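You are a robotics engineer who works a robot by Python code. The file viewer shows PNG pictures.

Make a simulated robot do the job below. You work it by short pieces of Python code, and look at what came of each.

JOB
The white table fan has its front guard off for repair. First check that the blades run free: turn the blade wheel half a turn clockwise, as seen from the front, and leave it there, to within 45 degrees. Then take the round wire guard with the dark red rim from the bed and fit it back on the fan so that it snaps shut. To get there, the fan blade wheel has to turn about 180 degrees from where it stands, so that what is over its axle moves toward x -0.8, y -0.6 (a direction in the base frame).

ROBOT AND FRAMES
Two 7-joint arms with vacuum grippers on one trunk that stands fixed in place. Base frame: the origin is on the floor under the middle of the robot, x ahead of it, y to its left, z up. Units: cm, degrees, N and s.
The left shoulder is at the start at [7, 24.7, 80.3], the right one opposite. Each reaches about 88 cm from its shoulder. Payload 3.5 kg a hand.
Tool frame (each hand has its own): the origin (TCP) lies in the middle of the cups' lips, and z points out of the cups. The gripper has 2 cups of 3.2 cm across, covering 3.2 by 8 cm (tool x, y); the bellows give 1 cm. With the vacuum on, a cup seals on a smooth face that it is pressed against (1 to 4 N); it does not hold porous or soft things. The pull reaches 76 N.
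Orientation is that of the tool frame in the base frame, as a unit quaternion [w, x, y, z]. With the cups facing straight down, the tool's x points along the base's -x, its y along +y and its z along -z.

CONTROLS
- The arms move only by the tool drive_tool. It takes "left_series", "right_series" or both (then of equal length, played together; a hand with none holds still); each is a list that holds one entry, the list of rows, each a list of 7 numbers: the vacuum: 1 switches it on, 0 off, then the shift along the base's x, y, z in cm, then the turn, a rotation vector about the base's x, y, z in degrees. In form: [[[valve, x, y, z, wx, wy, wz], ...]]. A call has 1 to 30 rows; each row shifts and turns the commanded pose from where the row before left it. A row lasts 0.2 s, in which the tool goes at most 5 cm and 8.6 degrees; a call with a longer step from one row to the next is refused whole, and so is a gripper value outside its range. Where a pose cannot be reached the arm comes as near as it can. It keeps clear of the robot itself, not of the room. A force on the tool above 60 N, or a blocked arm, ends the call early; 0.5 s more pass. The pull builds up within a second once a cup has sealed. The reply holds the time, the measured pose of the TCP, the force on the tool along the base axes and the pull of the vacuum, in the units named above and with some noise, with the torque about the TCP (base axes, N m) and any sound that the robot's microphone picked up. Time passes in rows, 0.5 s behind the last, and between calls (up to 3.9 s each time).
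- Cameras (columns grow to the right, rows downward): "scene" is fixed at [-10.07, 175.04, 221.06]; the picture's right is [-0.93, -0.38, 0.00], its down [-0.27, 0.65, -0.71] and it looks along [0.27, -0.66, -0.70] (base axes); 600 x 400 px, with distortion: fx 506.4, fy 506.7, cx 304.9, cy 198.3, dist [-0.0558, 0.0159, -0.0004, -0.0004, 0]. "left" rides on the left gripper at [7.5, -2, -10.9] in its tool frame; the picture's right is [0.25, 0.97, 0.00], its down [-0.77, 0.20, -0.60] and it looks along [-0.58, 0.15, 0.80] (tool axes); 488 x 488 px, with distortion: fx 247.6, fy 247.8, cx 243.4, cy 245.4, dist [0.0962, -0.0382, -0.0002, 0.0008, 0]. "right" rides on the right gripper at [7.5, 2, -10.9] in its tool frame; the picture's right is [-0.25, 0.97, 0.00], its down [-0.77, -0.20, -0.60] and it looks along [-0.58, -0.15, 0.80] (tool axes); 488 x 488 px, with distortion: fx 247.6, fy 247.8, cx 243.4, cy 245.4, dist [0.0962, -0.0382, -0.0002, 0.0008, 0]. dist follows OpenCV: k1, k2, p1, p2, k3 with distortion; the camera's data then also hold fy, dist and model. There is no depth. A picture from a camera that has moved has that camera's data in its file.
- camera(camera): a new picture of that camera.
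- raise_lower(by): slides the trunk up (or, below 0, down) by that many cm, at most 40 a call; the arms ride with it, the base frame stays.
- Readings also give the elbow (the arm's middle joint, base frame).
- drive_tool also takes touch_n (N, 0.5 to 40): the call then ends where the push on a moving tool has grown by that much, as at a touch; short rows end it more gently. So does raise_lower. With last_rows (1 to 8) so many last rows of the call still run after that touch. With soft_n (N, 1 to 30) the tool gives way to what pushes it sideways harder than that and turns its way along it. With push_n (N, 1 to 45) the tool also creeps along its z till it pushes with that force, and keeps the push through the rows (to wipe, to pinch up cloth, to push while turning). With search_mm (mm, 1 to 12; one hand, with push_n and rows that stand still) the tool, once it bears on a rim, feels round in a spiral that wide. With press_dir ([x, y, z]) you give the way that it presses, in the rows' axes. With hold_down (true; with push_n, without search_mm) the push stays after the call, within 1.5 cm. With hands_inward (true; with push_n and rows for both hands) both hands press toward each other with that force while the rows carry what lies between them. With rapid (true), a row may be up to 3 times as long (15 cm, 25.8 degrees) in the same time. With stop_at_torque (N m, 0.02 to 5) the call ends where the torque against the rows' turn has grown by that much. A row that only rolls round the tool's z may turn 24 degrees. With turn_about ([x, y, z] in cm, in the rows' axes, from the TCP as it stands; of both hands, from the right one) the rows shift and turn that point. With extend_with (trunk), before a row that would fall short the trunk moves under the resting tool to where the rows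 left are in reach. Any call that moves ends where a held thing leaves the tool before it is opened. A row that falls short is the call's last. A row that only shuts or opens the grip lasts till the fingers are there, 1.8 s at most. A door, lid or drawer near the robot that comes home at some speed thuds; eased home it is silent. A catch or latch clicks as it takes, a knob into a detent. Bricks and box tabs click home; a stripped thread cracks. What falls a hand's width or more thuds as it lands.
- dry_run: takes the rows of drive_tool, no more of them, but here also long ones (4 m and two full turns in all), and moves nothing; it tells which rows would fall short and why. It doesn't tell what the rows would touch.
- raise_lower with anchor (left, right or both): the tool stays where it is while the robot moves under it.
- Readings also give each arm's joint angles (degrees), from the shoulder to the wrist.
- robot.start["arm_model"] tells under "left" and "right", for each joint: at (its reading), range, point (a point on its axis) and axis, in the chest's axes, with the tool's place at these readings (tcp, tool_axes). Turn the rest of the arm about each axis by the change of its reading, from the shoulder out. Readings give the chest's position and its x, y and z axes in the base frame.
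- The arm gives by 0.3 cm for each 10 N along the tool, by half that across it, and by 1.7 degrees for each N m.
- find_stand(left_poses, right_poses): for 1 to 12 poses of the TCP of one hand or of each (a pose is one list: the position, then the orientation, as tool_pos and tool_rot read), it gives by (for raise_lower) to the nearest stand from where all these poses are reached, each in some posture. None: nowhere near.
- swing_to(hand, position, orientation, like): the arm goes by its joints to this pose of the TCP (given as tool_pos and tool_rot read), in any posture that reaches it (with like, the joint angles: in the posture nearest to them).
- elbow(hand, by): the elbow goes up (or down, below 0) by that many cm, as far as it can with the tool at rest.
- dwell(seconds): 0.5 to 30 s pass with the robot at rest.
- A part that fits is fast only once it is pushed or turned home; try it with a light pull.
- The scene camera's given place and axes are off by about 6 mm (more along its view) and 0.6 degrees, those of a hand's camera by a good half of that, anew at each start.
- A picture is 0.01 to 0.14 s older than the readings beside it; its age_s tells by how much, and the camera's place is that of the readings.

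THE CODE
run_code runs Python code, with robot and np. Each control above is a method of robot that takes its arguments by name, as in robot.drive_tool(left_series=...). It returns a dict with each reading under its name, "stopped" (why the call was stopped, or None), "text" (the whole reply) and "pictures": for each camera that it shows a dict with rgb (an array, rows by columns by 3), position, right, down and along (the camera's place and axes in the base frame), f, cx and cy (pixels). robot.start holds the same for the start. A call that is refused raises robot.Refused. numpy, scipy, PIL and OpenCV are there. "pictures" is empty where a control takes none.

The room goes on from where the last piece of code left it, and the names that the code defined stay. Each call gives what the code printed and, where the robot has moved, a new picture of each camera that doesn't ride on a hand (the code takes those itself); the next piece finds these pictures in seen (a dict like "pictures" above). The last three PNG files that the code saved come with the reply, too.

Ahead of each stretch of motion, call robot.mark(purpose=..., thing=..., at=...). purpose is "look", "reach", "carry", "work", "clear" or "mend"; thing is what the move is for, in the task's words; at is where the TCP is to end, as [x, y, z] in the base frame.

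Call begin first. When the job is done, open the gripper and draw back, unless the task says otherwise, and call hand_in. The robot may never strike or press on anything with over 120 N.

Request:
begin()

```text
The code runs in /workdir/runs/start0.
time_s: 0.0
left_tool_pos: [44.72, 45.21, 86.43]
left_tool_rot: [-0.001, 0.0, 1.0, 0.0]
left_ft_force: [0.8, 0.2, -0.5]
left_ft_torque: [0.0, 0.02, 0.01]
left_pull: 0.0
left_joint angles: [154.5, -5.1, -57.7, 93.8, -61.5, -62.5, 4.1]
left_elbow: [23.95, 23.99, 112.03]
right_tool_pos: [45.51, 5.23, 90.27]
right_tool_rot: [0.0, 0.0, 1.0, 0.001]
right_ft_force: [0.0, -0.2, -0.8]
right_ft_torque: [-0.04, 0.0, -0.03]
right_pull: 0.1
right_joint angles: [157.2, -11.9, 51.7, 74.2, 55.1, -76.9, -2.5]
right_elbow: [22.41, -15.07, 111.25]
trunk travel left (down, up): [-29.9, 54.1]
chest position: [-0.03, -0.04, 80.3]
chest axes: [[1.0, 0.0, -0.0001], [0.0, 1.0, -0.0002], [0.0001, 0.0002, 1.0]]
at 0 s; pictures: scene
```

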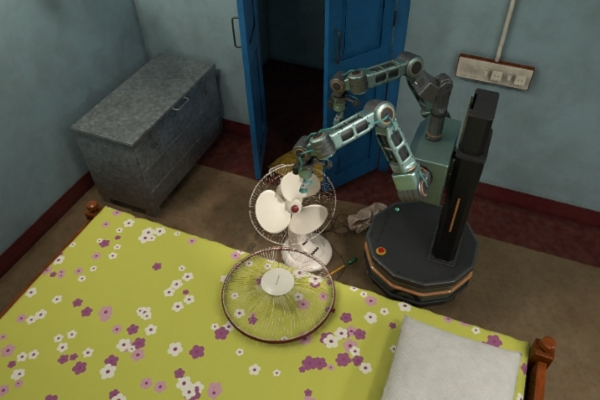

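```python
from PIL import Image
import cv2
print(robot.start.keys())
print(robot.start['arm_model'])
P={}
for c in ['scene','left','right']:
    r=robot.camera(camera=c)
    p=r['pictures'][c]; P[c]=p
    print(c,{k:v for k,v in p.items() if k!='rgb'})
im=Image.fromarray(P['scene']['rgb']).crop((200,120,400,360)).resize((1000,1200),Image.LANCZOS); im.save('s.png')
Image.fromarray(P['left']['rgb']).resize((976,976),Image.LANCZOS).save('l.png')
Image.fromarray(P['right']['rgb']).resize((976,976),Image.LANCZOS).save('r.png')
```

```text
dict_keys(['stopped', 'text', 'time_s', 'left_tool_pos', 'left_tool_rot', 'left_ft_force', 'left_ft_torque', 'left_pull', 'left_joint angles', 'left_elbow', 'right_tool_pos', 'right_tool_rot', 'right_ft_force', 'right_ft_torque', 'right_pull', 'right_joint angles', 'right_elbow', 'trunk travel left (down, up)', 'chest position', 'chest axes', 'pictures', 'arm_model'])
{'left': {'at': [154.55, -5.1, -57.74, 93.76, -61.5, -62.49, 4.11], 'range': [[-66.0, 170.0], [-23.0, 147.0], [-147.0, 147.0], [2.0, 144.0], [-84.0, 84.0], [-115.0, 115.0], [-172.0, 172.0]], 'point': [[6.99, 17.41, 0.01], [6.99, 24.66, 0.01], [11.58, 23.7, 9.65], [23.87, 24.09, 31.64], [37.73, 45.66, 28.77], [44.6, 45.17, 25.18], [44.6, 45.17, 19.68]], 'axis': [[0.0, -1.0, -0.0002], [-0.903, -0.0001, 0.4296], [-0.4279, 0.0891, -0.8994], [-0.7432, 0.5316, 0.4062], [0.4607, -0.0336, 0.8869], [-0.0718, -0.9974, -0.0005], [0.0, -0.0005, 1.0]], 'slides': [False, False, False, False, False, False, False], 'tcp': [44.6, 45.18, 6.18], 'tool_axes': [[-1.0, 0.0, 0.0], [0.0, 1.0, 0.0005], [0.0, 0.0005, -1.0]]}, 'right': {'at': [157.18, -11.89, 51.73, 74.22, 55.12, -76.86, -2.51], 'range': [[-66.0, 170.0], [-23.0, 147.0], [-147.0, 147.0], [2.0, 144.0], [-84.0, 84.0], [-115.0, 115.0], [-172.0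, 172.0]], 'point': [[6.99, -17.43, 0.01], [6.99, -24.68, 0.0], [11.06, -22.48, 9.67], [22.12, -14.94, 31.02], [37.99, 5.39, 30.74], [45.55, 5.06, 28.98], [45.55, 5.07, 23.48]], 'axis': [[0.0, -1.0, -0.0002], [0.9218, 0.0001, -0.3876], [0.3793, 0.2059, 0.9021], [-0.7732, 0.606, 0.1868], [-0.2269, 0.0108, -0.9739], [-0.0437, -0.999, -0.0009], [0.0003, 0.0009, -1.0]], 'slides': [False, False, False, False, False, False, False], 'tcp': [45.55, 5.08, 9.98], 'tool_axes': [[-1.0, -0.0002, -0.0003], [-0.0002, 1.0, 0.0009], [0.0003, 0.0009, -1.0]]}}
scene {'position': array([-10.07, 175.04, 221.06]), 'right': array([-0.9265, -0.3763,  0.    ]), 'down': array([-0.2651,  0.6528, -0.7096]), 'along': array([ 0.267 , -0.6574, -0.7046]), 'f': 506.4, 'cx': 304.9, 'cy': 198.3, 'fy': 506.7, 'dist': array([-0.0558,  0.0159, -0.0004, -0.0004,  0.    ]), 'model': 'radial', 'age_s': 0.106}
left {'position': array([37.09, 43.25, 97.29]), 'right': array([-2.540e-01,  9.672e-01, -1.000e-04]), 'down': array([0.7703, 0.2024, 0.6048]), 'along': array([ 0.585 ,  0.1535, -0.7965]), 'f': 247.6, 'cx': 243.4, 'cy': 245.4, 'fy': 247.8, 'dist': array([ 0.0962, -0.0382, -0.0002,  0.0008,  0.    ]), 'model': 'radial', 'age_s': 0.052}
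right {'position': array([ 37.98,   7.07, 101.05]), 'right': array([0.2533, 0.9673, 0.001 ]), 'down': array([ 0.7708, -0.2025,  0.604 ]), 'along': array([ 0.5845, -0.1523, -0.797 ]), 'f': 247.6, 'cx': 243.4, 'cy': 245.4, 'fy': 247.8, 'dist': array([ 0.0962, -0.0382, -0.0002,  0.0008,  0.    ]), 'model': 'radial', 'age_s': 0.05}
at 0 s; pictures: s.png, l.png, r.png
```

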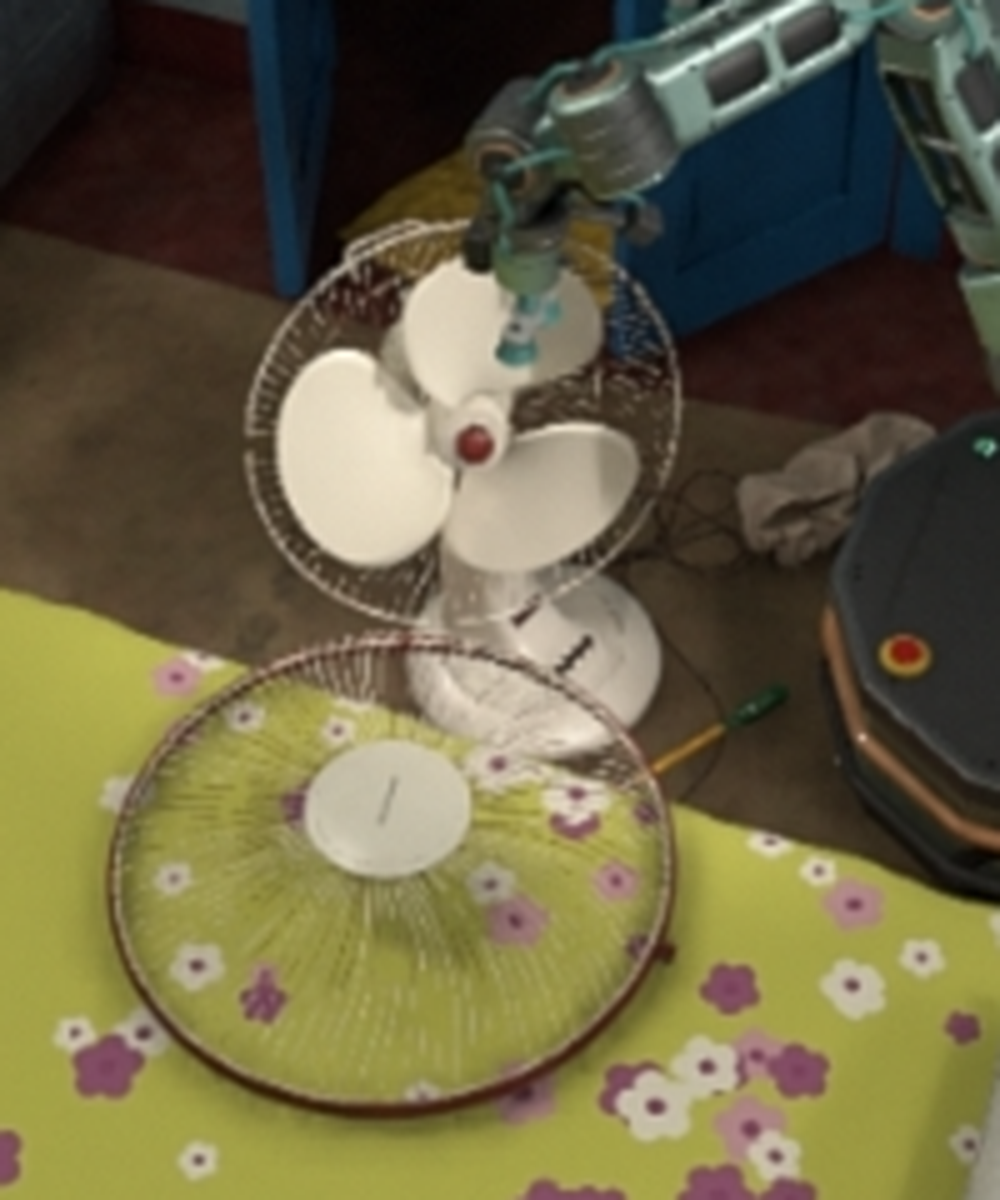

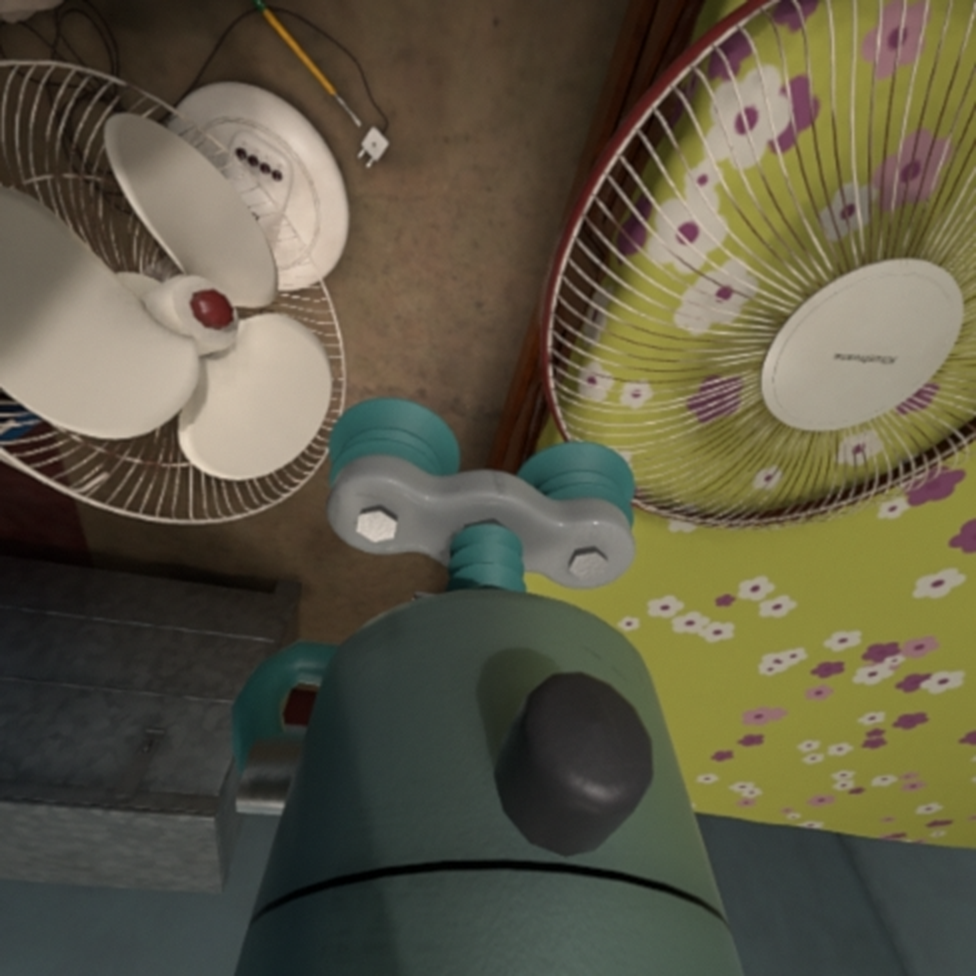

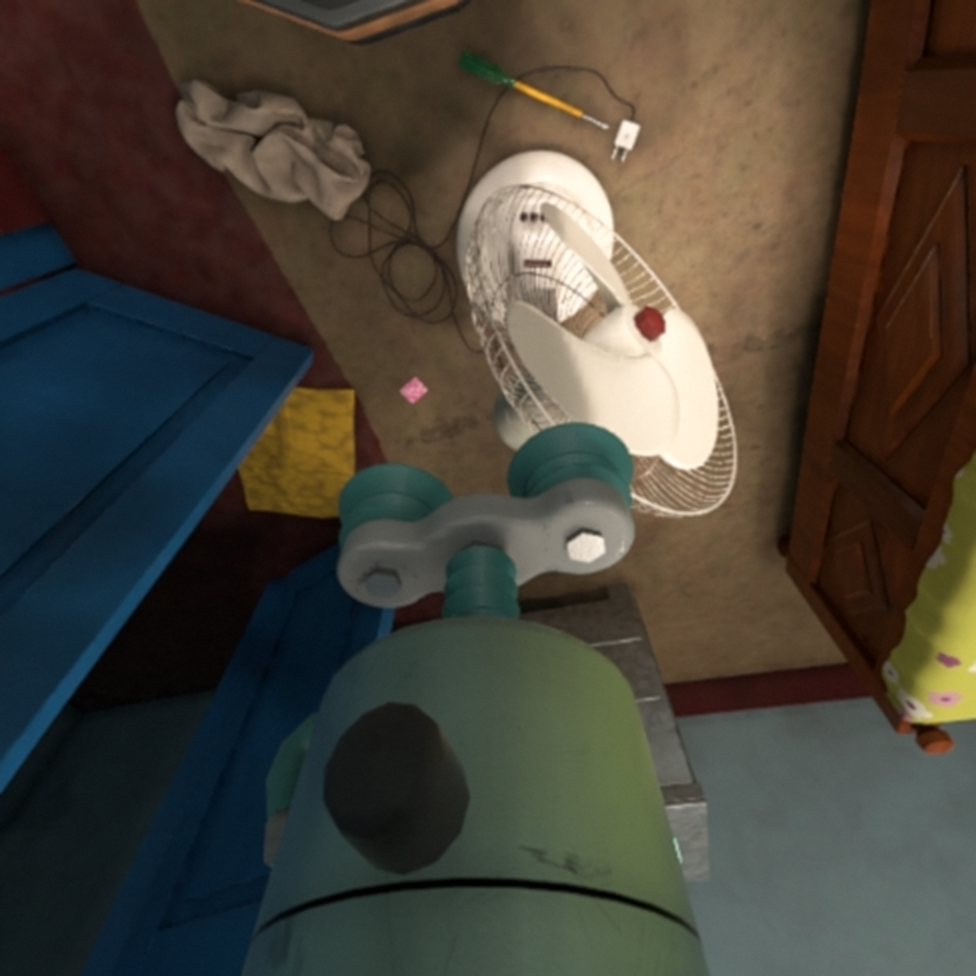

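```python
from scipy.spatial.transform import Rotation as R
from scipy.optimize import least_squares
from PIL import ImageDraw
np.set_printoptions(precision=3,suppress=True)
def K(p): return np.array([[p['f'],0,p['cx']],[0,p['fy'],p['cy']],[0,0,1.]])
def Rm(p):
    M=np.array([p['right'],p['down'],p['along']],float)
    u,s,vt=np.linalg.svd(M); return u@vt
def ray(p,uv):
    n=cv2.undistortPoints(np.array(uv,float).reshape(-1,1,2),K(p),np.array(p['dist'],float)).reshape(-1,2)
    d=np.c_[n,np.ones(len(n))]@Rm(p)
    d/=np.linalg.norm(d,axis=1)[:,None]
    return d if np.ndim(uv)>1 else d[0]
def proj(p,X):
    X=np.array(X,float); c=(X.reshape(-1,3)-p['position'])@Rm(p).T
    o=cv2.projectPoints(c,np.zeros(3),np.zeros(3),K(p),np.array(p['dist'],float))[0].reshape(-1,2)
    return o if X.ndim>1 else o[0]
def tri(obs):
    A=np.zeros((3,3));b=np.zeros(3)
    for p,uv in obs:
        d=ray(p,uv);M=np.eye(3)-np.outer(d,d);A+=M;b+=M@p['position']
    X=np.linalg.solve(A,b)
    return X,[np.round(proj(p,X)-uv,1) for p,uv in obs]
def crop(p,box,s,name,pts=None,grid=None):
    im=Image.fromarray(p['rgb']).crop(box).resize((int((box[2]-box[0])*s),int((box[3]-box[1])*s)),Image.BICUBIC)
    d=ImageDraw.Draw(im)
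    if grid:
        for u in range((box[0]//grid+1)*grid,box[2],grid):
            x=(u+.5-box[0])*s; d.line([x,0,x,10],fill='yellow'); d.text((x+2,10),str(u),fill='yellow')
        for v in range((box[1]//grid+1)*grid,box[3],grid):
            y=(v+.5-box[1])*s; d.line([0,y,10,y],fill='yellow'); d.text((12,y-4),str(v),fill='yellow')
    if pts is not None:
        for col,pp in pts:
            for u,v in np.array(pp).reshape(-1,2):
                x=(u+.5-box[0])*s;y=(v+.5-box[1])*s
                d.ellipse([x-1.5,y-1.5,x+1.5,y+1.5],fill=col)
    im.save(name)
def sc(x,y): return (200+x/5-.5,120+y/5-.5)
def h2(x,y): return (x/2-.5,y/2-.5)
S,L,Rr=P['scene'],P['left'],P['right']
print('knob',tri([(S,sc(474,444)),(L,h2(212,308)),(Rr,h2(650,323))]))
print('knob LR',tri([(L,h2(212,308)),(Rr,h2(650,323))]))
print('badge',tri([(S,sc(388,806)),(L,h2(863,345))]))
print('plug',tri([(L,h2(374,143)),(Rr,h2(627,134))]))
print('screwdriver',tri([(S,sc(727,727)),(L,h2(262,8)),(Rr,h2(513,83))]))
crop(L,(0,10,200,280),5,'l.png',grid=20)
crop(Rr,(210,60,390,280),5,'r.png',grid=20)
crop(S,(240,155,345,280),9,'s.png',grid=10)
```

```text
knob (array([59.714, 19.896, 45.536]), [array([-2.4, -0.1]), array([-4.7, -1.8]), array([ 1. , -4.7])])
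knob LR (array([60.97 , 19.964, 43.877]), [array([-0.1,  1.9]), array([-0.3, -1.7])])
badge (array([43.481, 72.187, 62.038]), [array([-0.6, -0.3]), array([ 0.9, -2. ])])
plug (array([47.178, 27.477,  1.202]), [array([-0.2,  2.2]), array([-0.2, -2.2])])
screwdriver (array([35.516, 11.007,  2.133]), [array([-4.1,  0.1]), array([-2.3, -3.2]), array([-2. , -6.7])])
at 0 s; pictures: l.png, r.png, s.png
```

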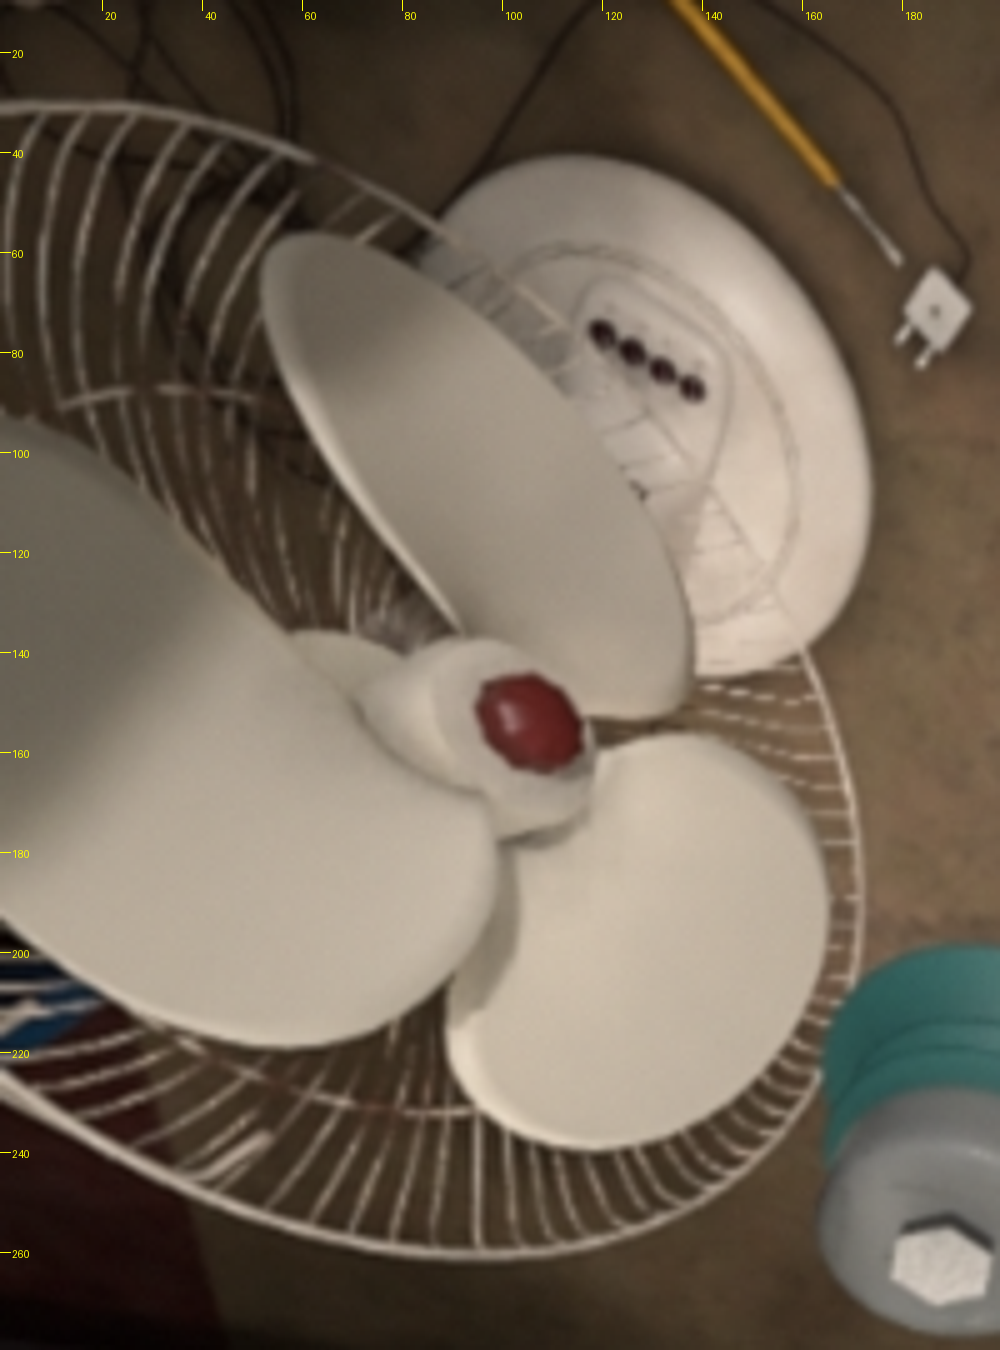

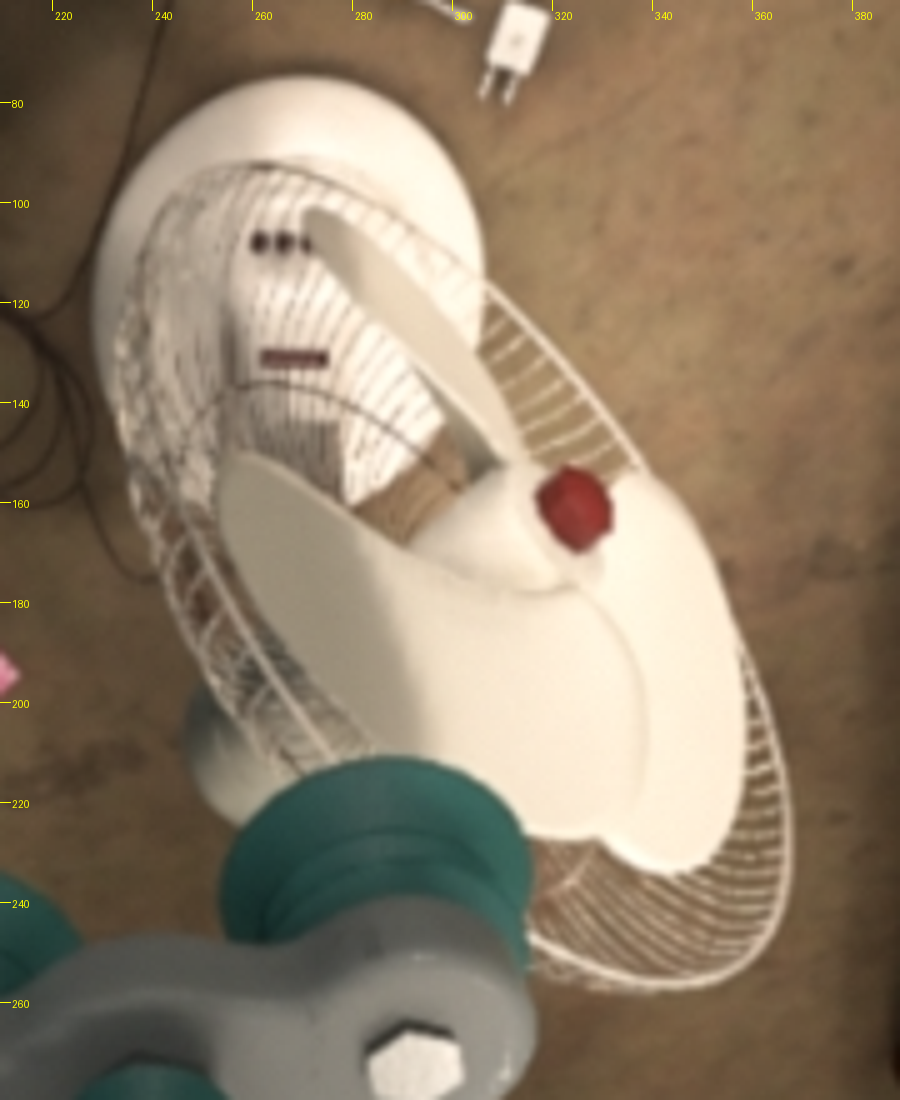

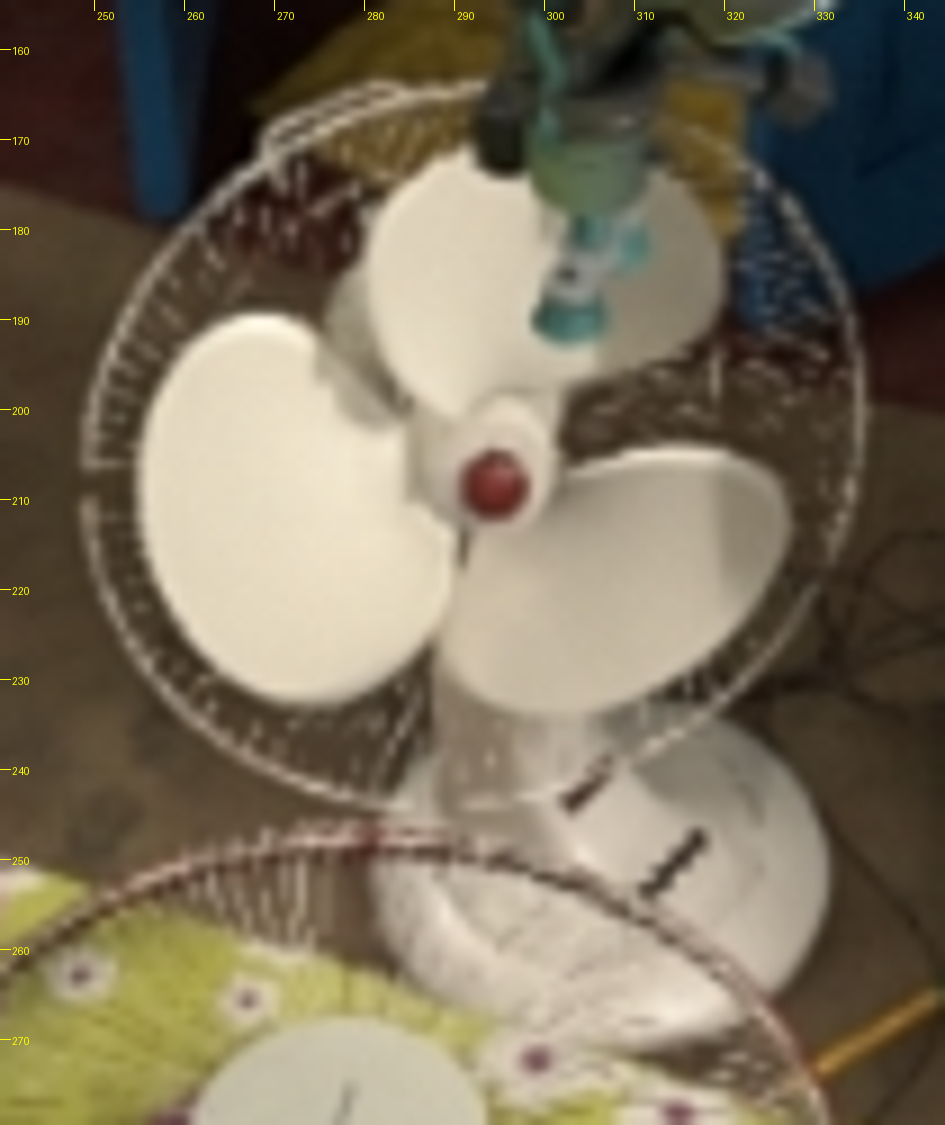

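```python
def avg(c,n=6):
    ps=[robot.camera(camera=c)['pictures'][c] for i in range(n)]
    p=dict(ps[-1]); p['rgb']=np.mean([q['rgb'] for q in ps],axis=0).round().astype(np.uint8)
    for k in ['position','right','down','along']: p[k]=np.mean([q[k] for q in ps],axis=0)
    p['sd']=np.std([q['position'] for q in ps],axis=0)
    return p
S=avg('scene');L=avg('left');Rr=avg('right')
print(L['position'],L['sd'],Rr['position'],Rr['sd'])
r=robot.camera(camera='left');print(r['text'])
crop(L,(250,0,488,300),4,'l.png',grid=20)
crop(S,(200,230,360,360),7,'s.png',grid=10)
crop(L,(150,180,340,320),6,'r.png',grid=10)
```

```text
[37.09 43.25 97.29] [0. 0. 0.] [ 37.98   7.07 101.05] [0. 0. 0.]
taken
at 0 s; pictures: l.png, s.png, r.png
```

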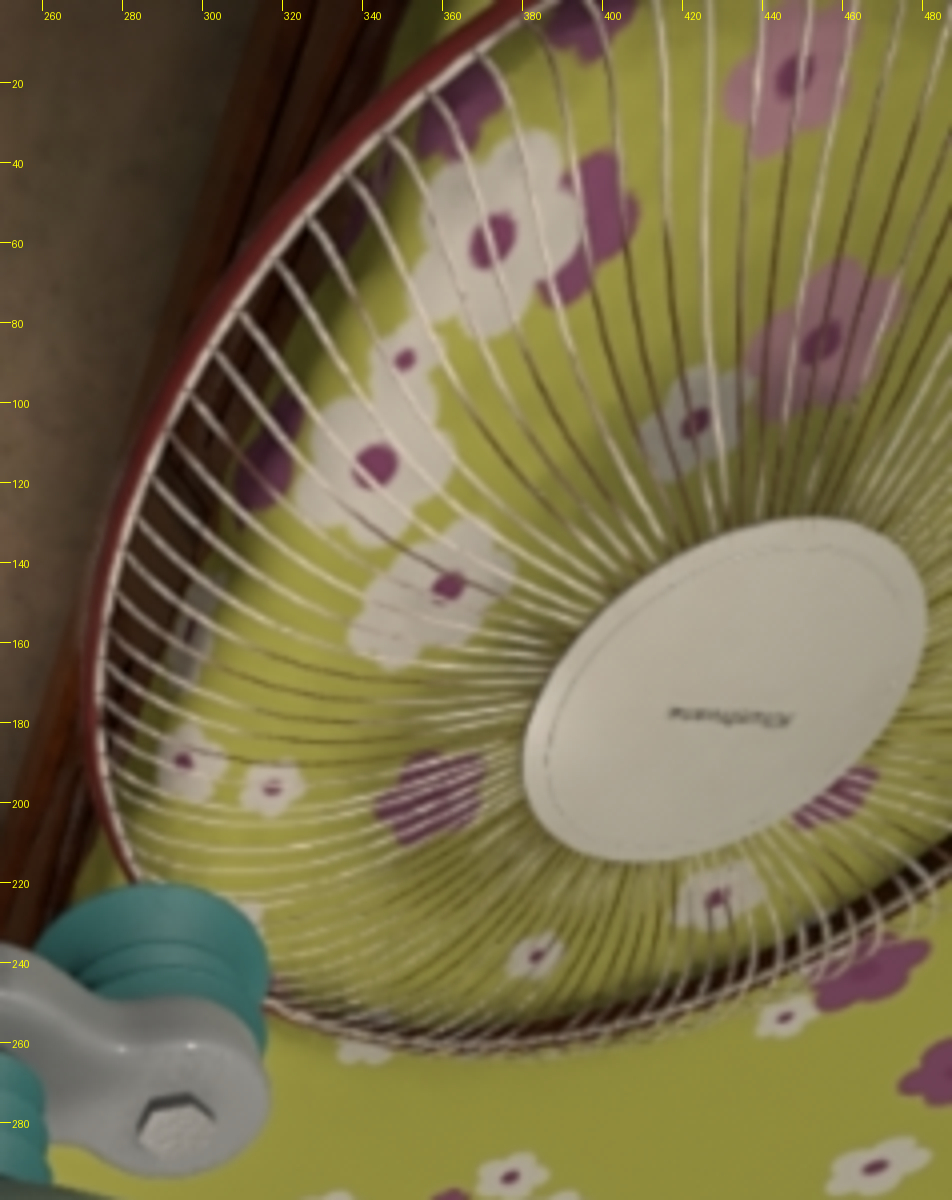

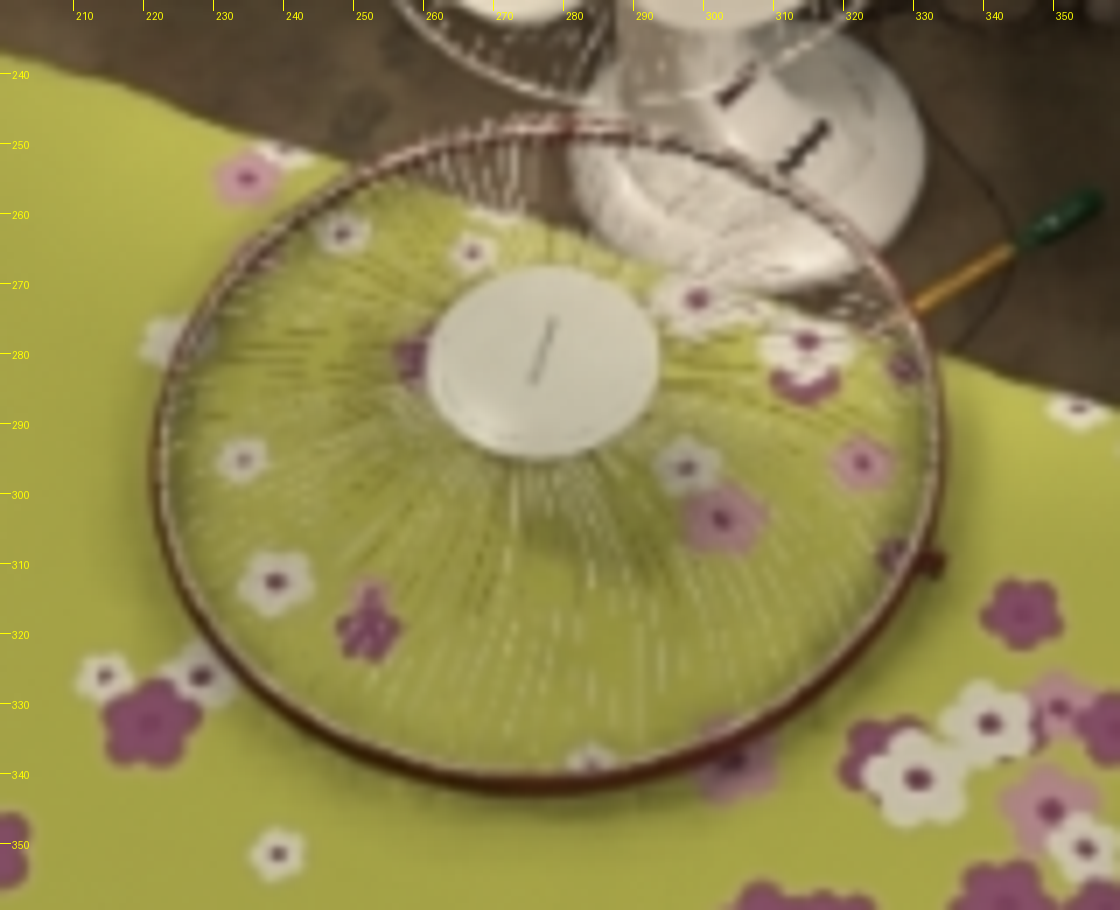

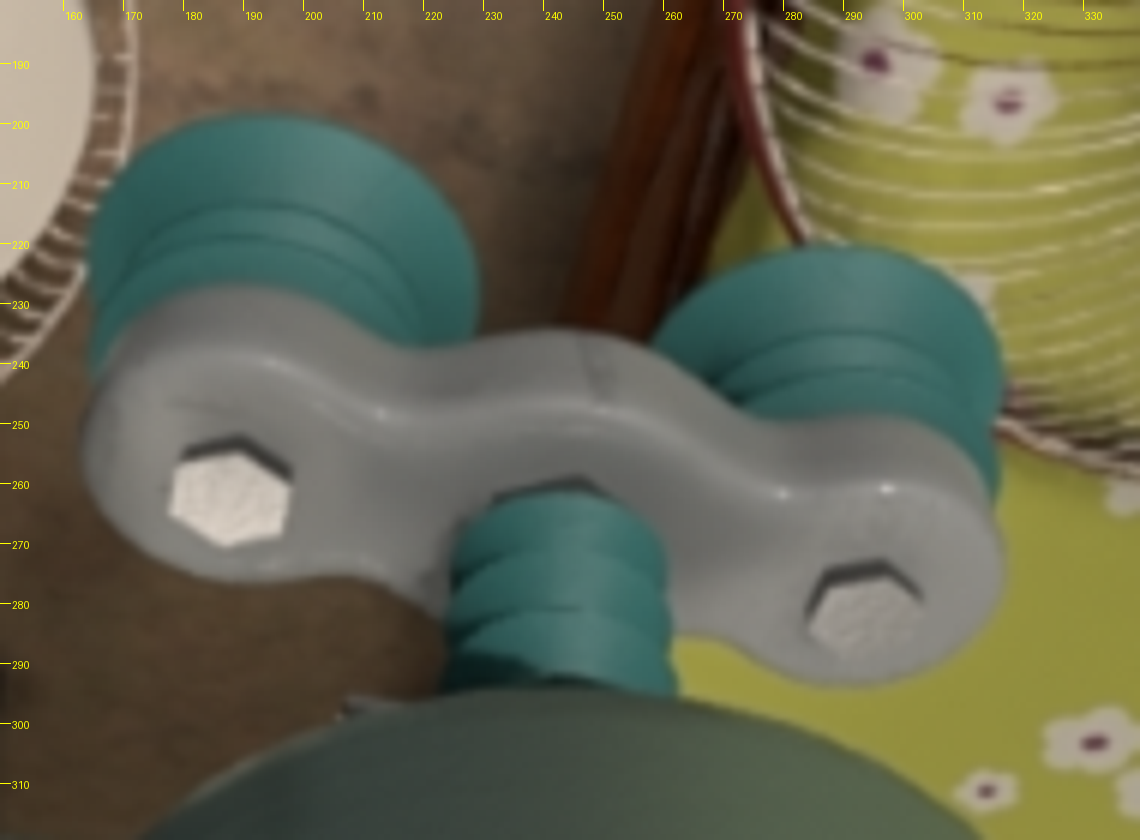

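```python
def cp(box,s): return lambda x,y:(box[0]+x/s-.5,box[1]+y/s-.5)
l4=cp((250,0),4); s7=cp((200,230),7); l5=cp((0,10),5); r5=cp((210,60),5); s9=cp((240,155),9); l6=cp((150,180),6)
fl=[((795,75),(862,463)),((821,343),(722,519)),((696,424),(687,467)),((493,240),(807,342)),((375,466),(698,299)),((272,789),(472,252)),((537,957),(342,233))]
for a,b in fl: print(tri([(L,l4(*a)),(S,s7(*b))]))
def onz(p,uv,z):
    d=ray(p,uv); return p['position']+d*(z-p['position'][2])/d[2]
for a in [(716,898),(785,1018),(875,1167),(511,1177),(870,970)]:
    X=onz(L,l4(*a),53); u=proj(S,X); print(a,X,(u+.5-[200,230])*7)
for a in [(1095,743),(987,791)]:
    X=onz(L,l6(*a),53); u=proj(S,X); print(a,X,u)
crop(S,(60,190,260,330),5,'s.png',grid=10)
crop(L,(290,230,488,440),5,'l.png',grid=10)
crop(S,(310,180,410,290),9,'r.png',grid=10)
```

```text
(array([27.164, 67.046, 53.901]), [array([ 2.5, -8.8]), array([-2.1, -0.1])])
(array([33.041, 73.205, 53.773]), [array([ 2.5, -6.4]), array([-1.9, -0.3])])
(array([36.202, 70.71 , 53.755]), [array([ 2.3, -6.2]), array([-1.9, -0.4])])
(array([33.1  , 60.308, 53.826]), [array([ 1.8, -8. ]), array([-2. , -0.2])])
(array([40.081, 59.847, 54.068]), [array([ 1.5, -6.3]), array([-1.9, -0.5])])
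(array([53.322, 61.861, 54.611]), [array([ 1., -3.]), array([-1.2, -0.7])])
(array([55.113, 70.787, 64.821]), [array([-2.4,  5.5]), array([2. , 1.4])])
(716, 898) [54.815 86.72  53.   ] [248.007 590.729]
(785, 1018) [60.606 95.485 53.   ] [ 76.748 685.314]
(875, 1167) [ 69.273 108.884  53.   ] [-195.559  838.256]
(511, 1177) [75.93  88.789 53.   ] [-102.935  496.534]
(870, 970) [56.748 97.269 53.   ] [123.701 736.932]
(1095, 743) [82.421 79.668 53.   ] [182.89  277.868]
(987, 791) [86.799 76.488 53.   ] [177.892 268.82 ]
at 0 s; pictures: s.png, l.png, r.png
```

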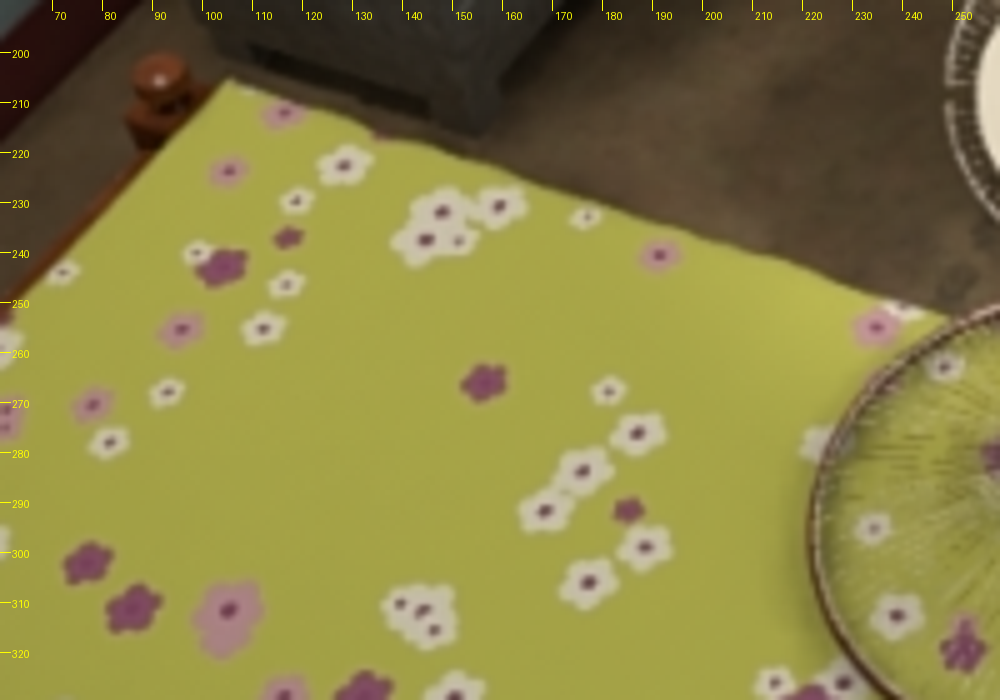

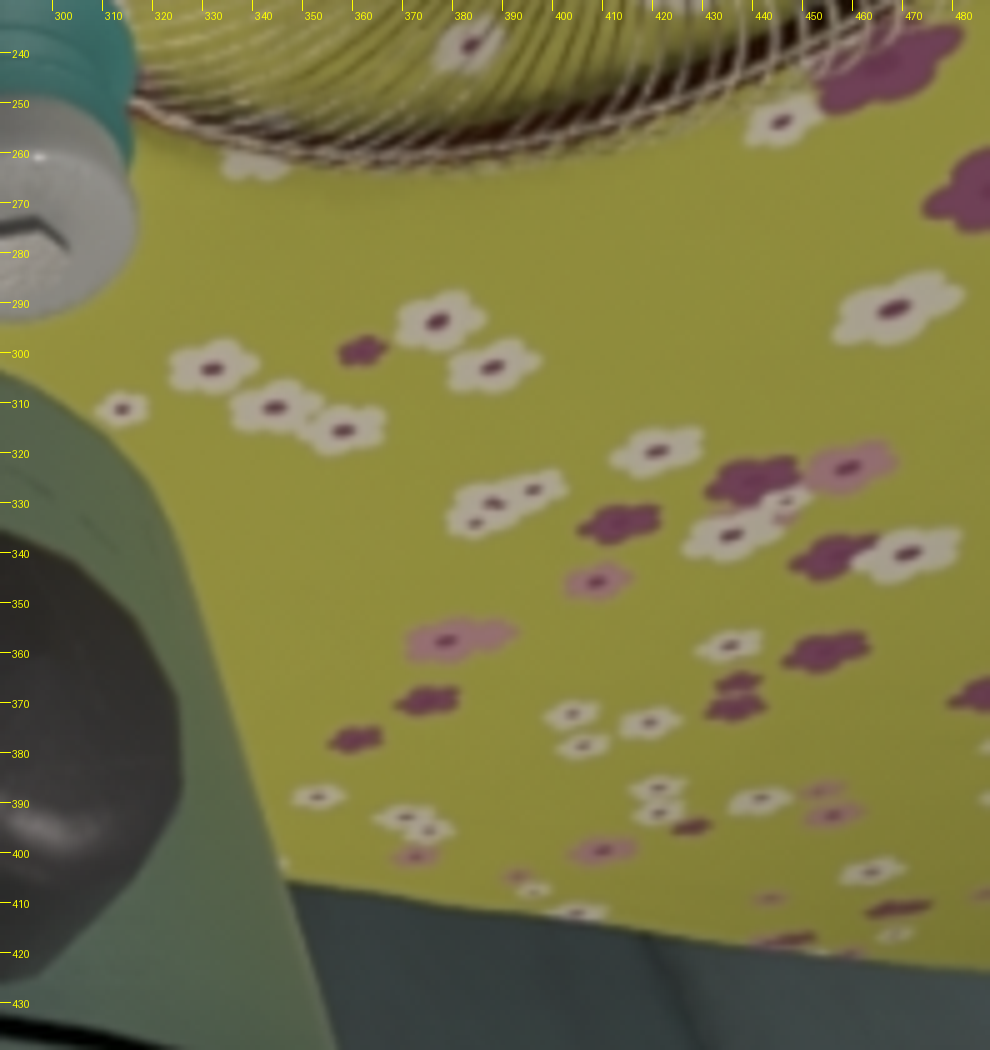

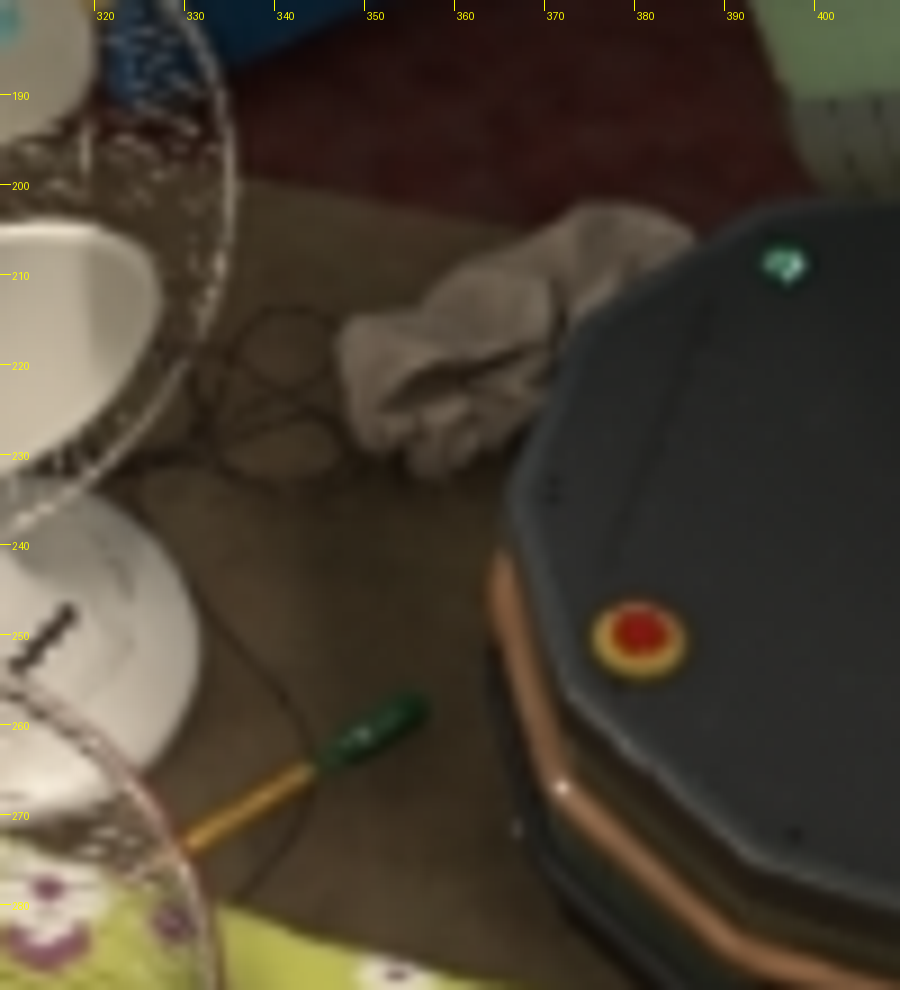

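```python
sA=cp((60,190),5); lA=cp((290,230),5); sB=cp((310,180),9)
pts=[]
fl=fl[:6]+[((537,957),(243,460)),((716,898),(276,581)),((785,1018),(105,677))]
for a,b in fl: pts.append([('L',l4(*a)),('S',s7(*b))])
for a,b in [((122,409),(609,391)),((212,369),(637,433)),((275,407),(583,471)),((344,430),(545,511)),((438,321),(646,547)),((492,367),(588,583)),((446,640),(228,610)),((533,489),(434,630)),((476,523),(401,604))]:
    pts.append([('L',lA(*a)),('S',sA(*b))])
pts.append([('L',lA(894,309)),('S',s7(278,854))])
nfl=len(pts)
pts.append([('L',l5(936,312)),('R',r5(517,39))]) # plug
pts.append([('L',l5(602,333)),('R',r5(260,242)),('S',s9(699,836))]) # button 1
pts.append([('L',l5(633,352)),('R',r5(284,242))])
pts.append([('L',l5(692,388)),('S',s9(648,891))])
pts.append([('L',l5(837,186)),('R',h2(582,115))])
pts.append([('L',h2(262,9)),('R',h2(514,84)),('S',sB(313,768))])
pts.append([('L',l5(529,722)),('R',r5(575,509)),('S',s9(494,485))]) # knob
rimL=[l5(*q) for q in [(10,106),(100,107),(200,123),(300,155),(400,205),(530,296),(810,665),(838,745),(858,850),(858,950),(790,1125),(720,1190),(620,1238),(500,1257),(400,1250),(300,1226),(200,1190),(100,1139),(20,1093)]]
rimR=[r5(*q) for q in [(260,164),(330,177),(400,213),(500,294),(570,370),(630,455),(750,665),(780,760),(790,850),(775,935),(730,975),(670,987),(600,972),(540,942),(320,745),(270,668),(220,585)]]
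rimS=[s9(*q) for q in [(88,440),(105,350),(150,265),(210,198),(300,133),(400,99),(460,92),(790,205),(835,290),(860,400),(850,500),(810,600),(750,678),(670,740),(480,803),(340,797),(250,762),(170,695),(115,610),(90,520)]]
badL=[l4(*q) for q in [(523,750),(545,675),(600,607),(680,551),(760,522),(820,517),(880,535),(918,580),(927,630),(905,705),(850,770),(770,825),(690,856),(630,861),(570,845),(533,800)]]
badS=[s7(*q) for q in [(427,365),(450,305),(500,274),(550,266),(610,282),(650,322),(660,360),(640,415),(590,450),(540,459),(480,445),(440,408)]]
# white inner ring of the guard
grL=[l4(*q) for q in [(550,4),(470,55),(385,132),(306,218),(236,309),(190,390),(150,474),(122,555),(103,640),(100,720),(110,800),(130,860),(300,1018),(400,1043),(500,1047),(600,1033),(700,1003),(800,960),(900,905)]]
grS=[s7(*q) for q in [(163,470),(178,560),(225,645),(300,712),(400,757),(520,776),(640,762),(760,714),(850,640),(905,560),(931,470),(925,370)]]
cams0={'S':S,'L':L,'R':Rr}
def adj(p,x):
    q=dict(p); M=Rm(p); q['position']=p['position']+x[:3]@M
    M2=R.from_rotvec(np.radians(x[3:6])).as_matrix()@M
    q['right'],q['down'],q['along']=M2; return q
def nvec(az,el): az,el=np.radians([az,el]); return np.array([np.cos(az)*np.cos(el),np.sin(az)*np.cos(el),np.sin(el)])
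def basis(n):
    a=np.cross([0,0,1.],n) if abs(n[2])<.9 else np.cross([1.,0,0],n)
    a/=np.linalg.norm(a); return a,np.cross(n,a)
def circ(c,n,r,N=360):
    a,b=basis(n);t=np.linspace(0,2*np.pi,N+1); return c+r*(np.outer(np.cos(t),a)+np.outer(np.sin(t),b))
def cres(p,uv,c,n,r):
    # signed angular distance (px) of rays to a circle
    d=ray(p,np.array(uv)); C=circ(c,n,r,720)-p['position']; C/=np.linalg.norm(C,axis=1)[:,None]
    mid=(C[1:]+C[:-1]); mid/=np.linalg.norm(mid,axis=1)[:,None]
    i=np.argmax(d@mid.T,axis=1); nn=np.cross(C[i],C[i+1]); nn/=np.linalg.norm(nn,axis=1)[:,None]
    return (d*nn).sum(1)*p['f']
def upn(a,b): v=np.array([a,b,1.]); return v/np.linalg.norm(v)
X0=np.array([tri([(cams0[k],uv) for k,uv in o])[0] for o in pts])
def res(x,split=False):
    cs={k:adj(cams0[k],x[6*i:6*i+6]) for i,k in enumerate('SLR')}
    o={}
    o['prior']=np.r_[x[:6]/[.4,.4,.8,.4,.4,.4],x[6:18]/np.tile([.25,.25,.35,.25,.25,.25],2)]
    f=x[18:24];n=nvec(f[3],f[4])
    o['rim']=np.r_[cres(cs['L'],rimL,f[:3],n,f[5]),cres(cs['R'],rimR,f[:3],n,f[5]),cres(cs['S'],rimS,f[:3],n,f[5])]/.5
    g=x[24:32];gn=upn(g[3],g[4])
    o['bad']=np.r_[cres(cs['L'],badL,g[:3],gn,g[5]),cres(cs['S'],badS,g[:3],gn,g[5])]/.5
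    o['gr']=np.r_[cres(cs['L'],grL,g[:3]-gn*g[6],gn,g[7]),cres(cs['S'],grS,g[:3]-gn*g[6],gn,g[7])]/.7
    X=x[32:].reshape(-1,3)
    o['pts']=np.concatenate([proj(cs[k],X[i])-uv for i,ob in enumerate(pts) for k,uv in ob])/.4
    return (o,cs) if split else np.concatenate(list(o.values()))
x0=np.r_[np.zeros(18),63,15,42,127,20,21, 43.5,72,62,0,0,6,7,21,X0.ravel()]
so=least_squares(res,x0,loss='soft_l1')
x=so.x;o,cs=res(x,True)
sd=np.sqrt(np.diag(np.linalg.inv(so.jac.T@so.jac)))
print(x[:18].reshape(3,6));print('fan',x[18:24],sd[18:24]);print('guard',x[24:32],sd[24:32]);print(x[32:].reshape(-1,3))
for k in o: print(k,np.round(o[k],1))
```

```text
[[ 0.034  0.105 -0.009  0.187  0.546 -0.189]
 [-0.063  0.105  0.069  0.075  0.035 -0.138]
 [-0.01  -0.076 -0.103 -0.403  0.041  0.187]]
fan [ 62.928  17.414  42.605 126.218  19.276  21.767] [0.384 0.27  0.445 0.287 0.299 0.125]
guard [44.873 73.242 60.993 -0.015 -0.003  6.427  6.382 21.671] [0.317 0.283 0.327 0.009 0.008 0.045 0.209 0.111]
[[ 28.022  67.841  53.087]
 [ 33.955  74.111  52.906]
 [ 37.197  71.609  52.787]
 [ 34.041  61.03   52.771]
 [ 41.221  60.578  52.782]
 [ 54.784  62.624  53.076]
 [ 60.651  80.636  52.809]
 [ 55.217  86.994  52.79 ]
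 [ 61.062  95.829  52.776]
 [ 87.635  76.763  52.575]
 [ 82.966  79.773  52.846]
 [ 85.134  84.614  52.674]
 [ 85.856  89.119  52.716]
 [ 76.494  89.007  52.792]
 [ 78.948  93.618  52.773]
 [103.873 106.476  52.523]
 [ 87.704 101.838  52.771]
 [ 91.583 100.796  52.689]
 [ 70.203 110.3    52.065]
 [ 47.081  27.536   0.578]
 [ 52.921   9.309   5.459]
 [ 53.463  10.853   4.783]
 [ 54.191  14.537   5.812]
 [ 42.713  21.08   -0.3  ]
 [ 36.268  11.32    0.899]
 [ 60.788  19.988  43.916]]
prior [ 0.1  0.3 -0.   0.5  1.4 -0.5 -0.3  0.4  0.2  0.3  0.1 -0.6 -0.  -0.3
 -0.3 -1.6  0.2  0.7]
rim [ 0.5 -0.2 -0.3 -0.1 -0.1 -0.1  0.  -0.1 -0.2 -0.1  0.5  0.4  0.6  0.5
 -0.1 -0.8 -0.7 -0.6  0.8 -0.2  0.6  0.7  0.3 -0.2 -1.6 -0.2 -0.1 -0.2
  1.1 -0.1 -0.1  0.  -0.4  1.  -0.4  0.3 -0.8  0.5  0.8  0.7  1.  -0.1
 -1.1  0.4 -0.9 -0.6 -0.2  0.5  0.7  0.4 -0.2  0.3  0.2 -0.7 -1.2 -1.3]
bad [-0.   1.5  1.2  0.5 -0.2 -0.4 -0.5 -0.3  0.5  1.4  0.6 -0.3 -0.1 -0.4
 -0.4 -1.4 -0.1  0.6  0.4  0.4  0.1 -0.2 -0.2 -0.  -0.1 -0.1 -0.2 -0.4]
gr [ 0.1  0.7 -0.2 -0.5 -0.2 -0.9 -0.7 -0.5  0.2  0.1  0.6  0.8  0.2 -0.1
  0.1  0.  -0.4 -0.4  0.1 -0.5  0.2  0.8  0.9  0.5  0.3 -0.1 -0.2 -0.4
 -0.2 -0.   0.4]
pts [   0.     0.1    0.3    0.     0.     0.1    0.3    0.     0.    -0.
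   -0.1   -0.     0.     0.1    0.3    0.     0.    -0.1   -0.4   -0.1
   -0.     0.1    0.2    0.1    0.    -0.1   -0.1   -0.1   -0.     0.
    0.     0.     0.1   -0.2   -0.3   -0.2    0.    -0.1   -0.1   -0.1
   -0.1    0.1    0.1    0.2   -0.1    0.1    0.1    0.2   -0.     0.1
    0.1    0.1   -0.     0.     0.     0.1   -0.     0.1    0.1    0.1
   -0.1    0.3    0.2    0.3   -0.1    0.1    0.1    0.2    0.1   -0.1
   -0.1   -0.2    0.3   -1.5 -164.5   -1.5   -0.     0.    -0.    -0.
   -0.5   -0.     0.3    0.    -0.1    0.6    0.1   -0.2    0.1    0.3
    0.    -0.1   -0.2   -0.     0.    -0.1    0.1    0.2    0.4    0.6
   -0.8   -0.8   -0.2   -0.8    0.3    0.1   -0.1    0.1    0.6   -0.4]
at 0 s; pictures: none, as the robot has not moved
```

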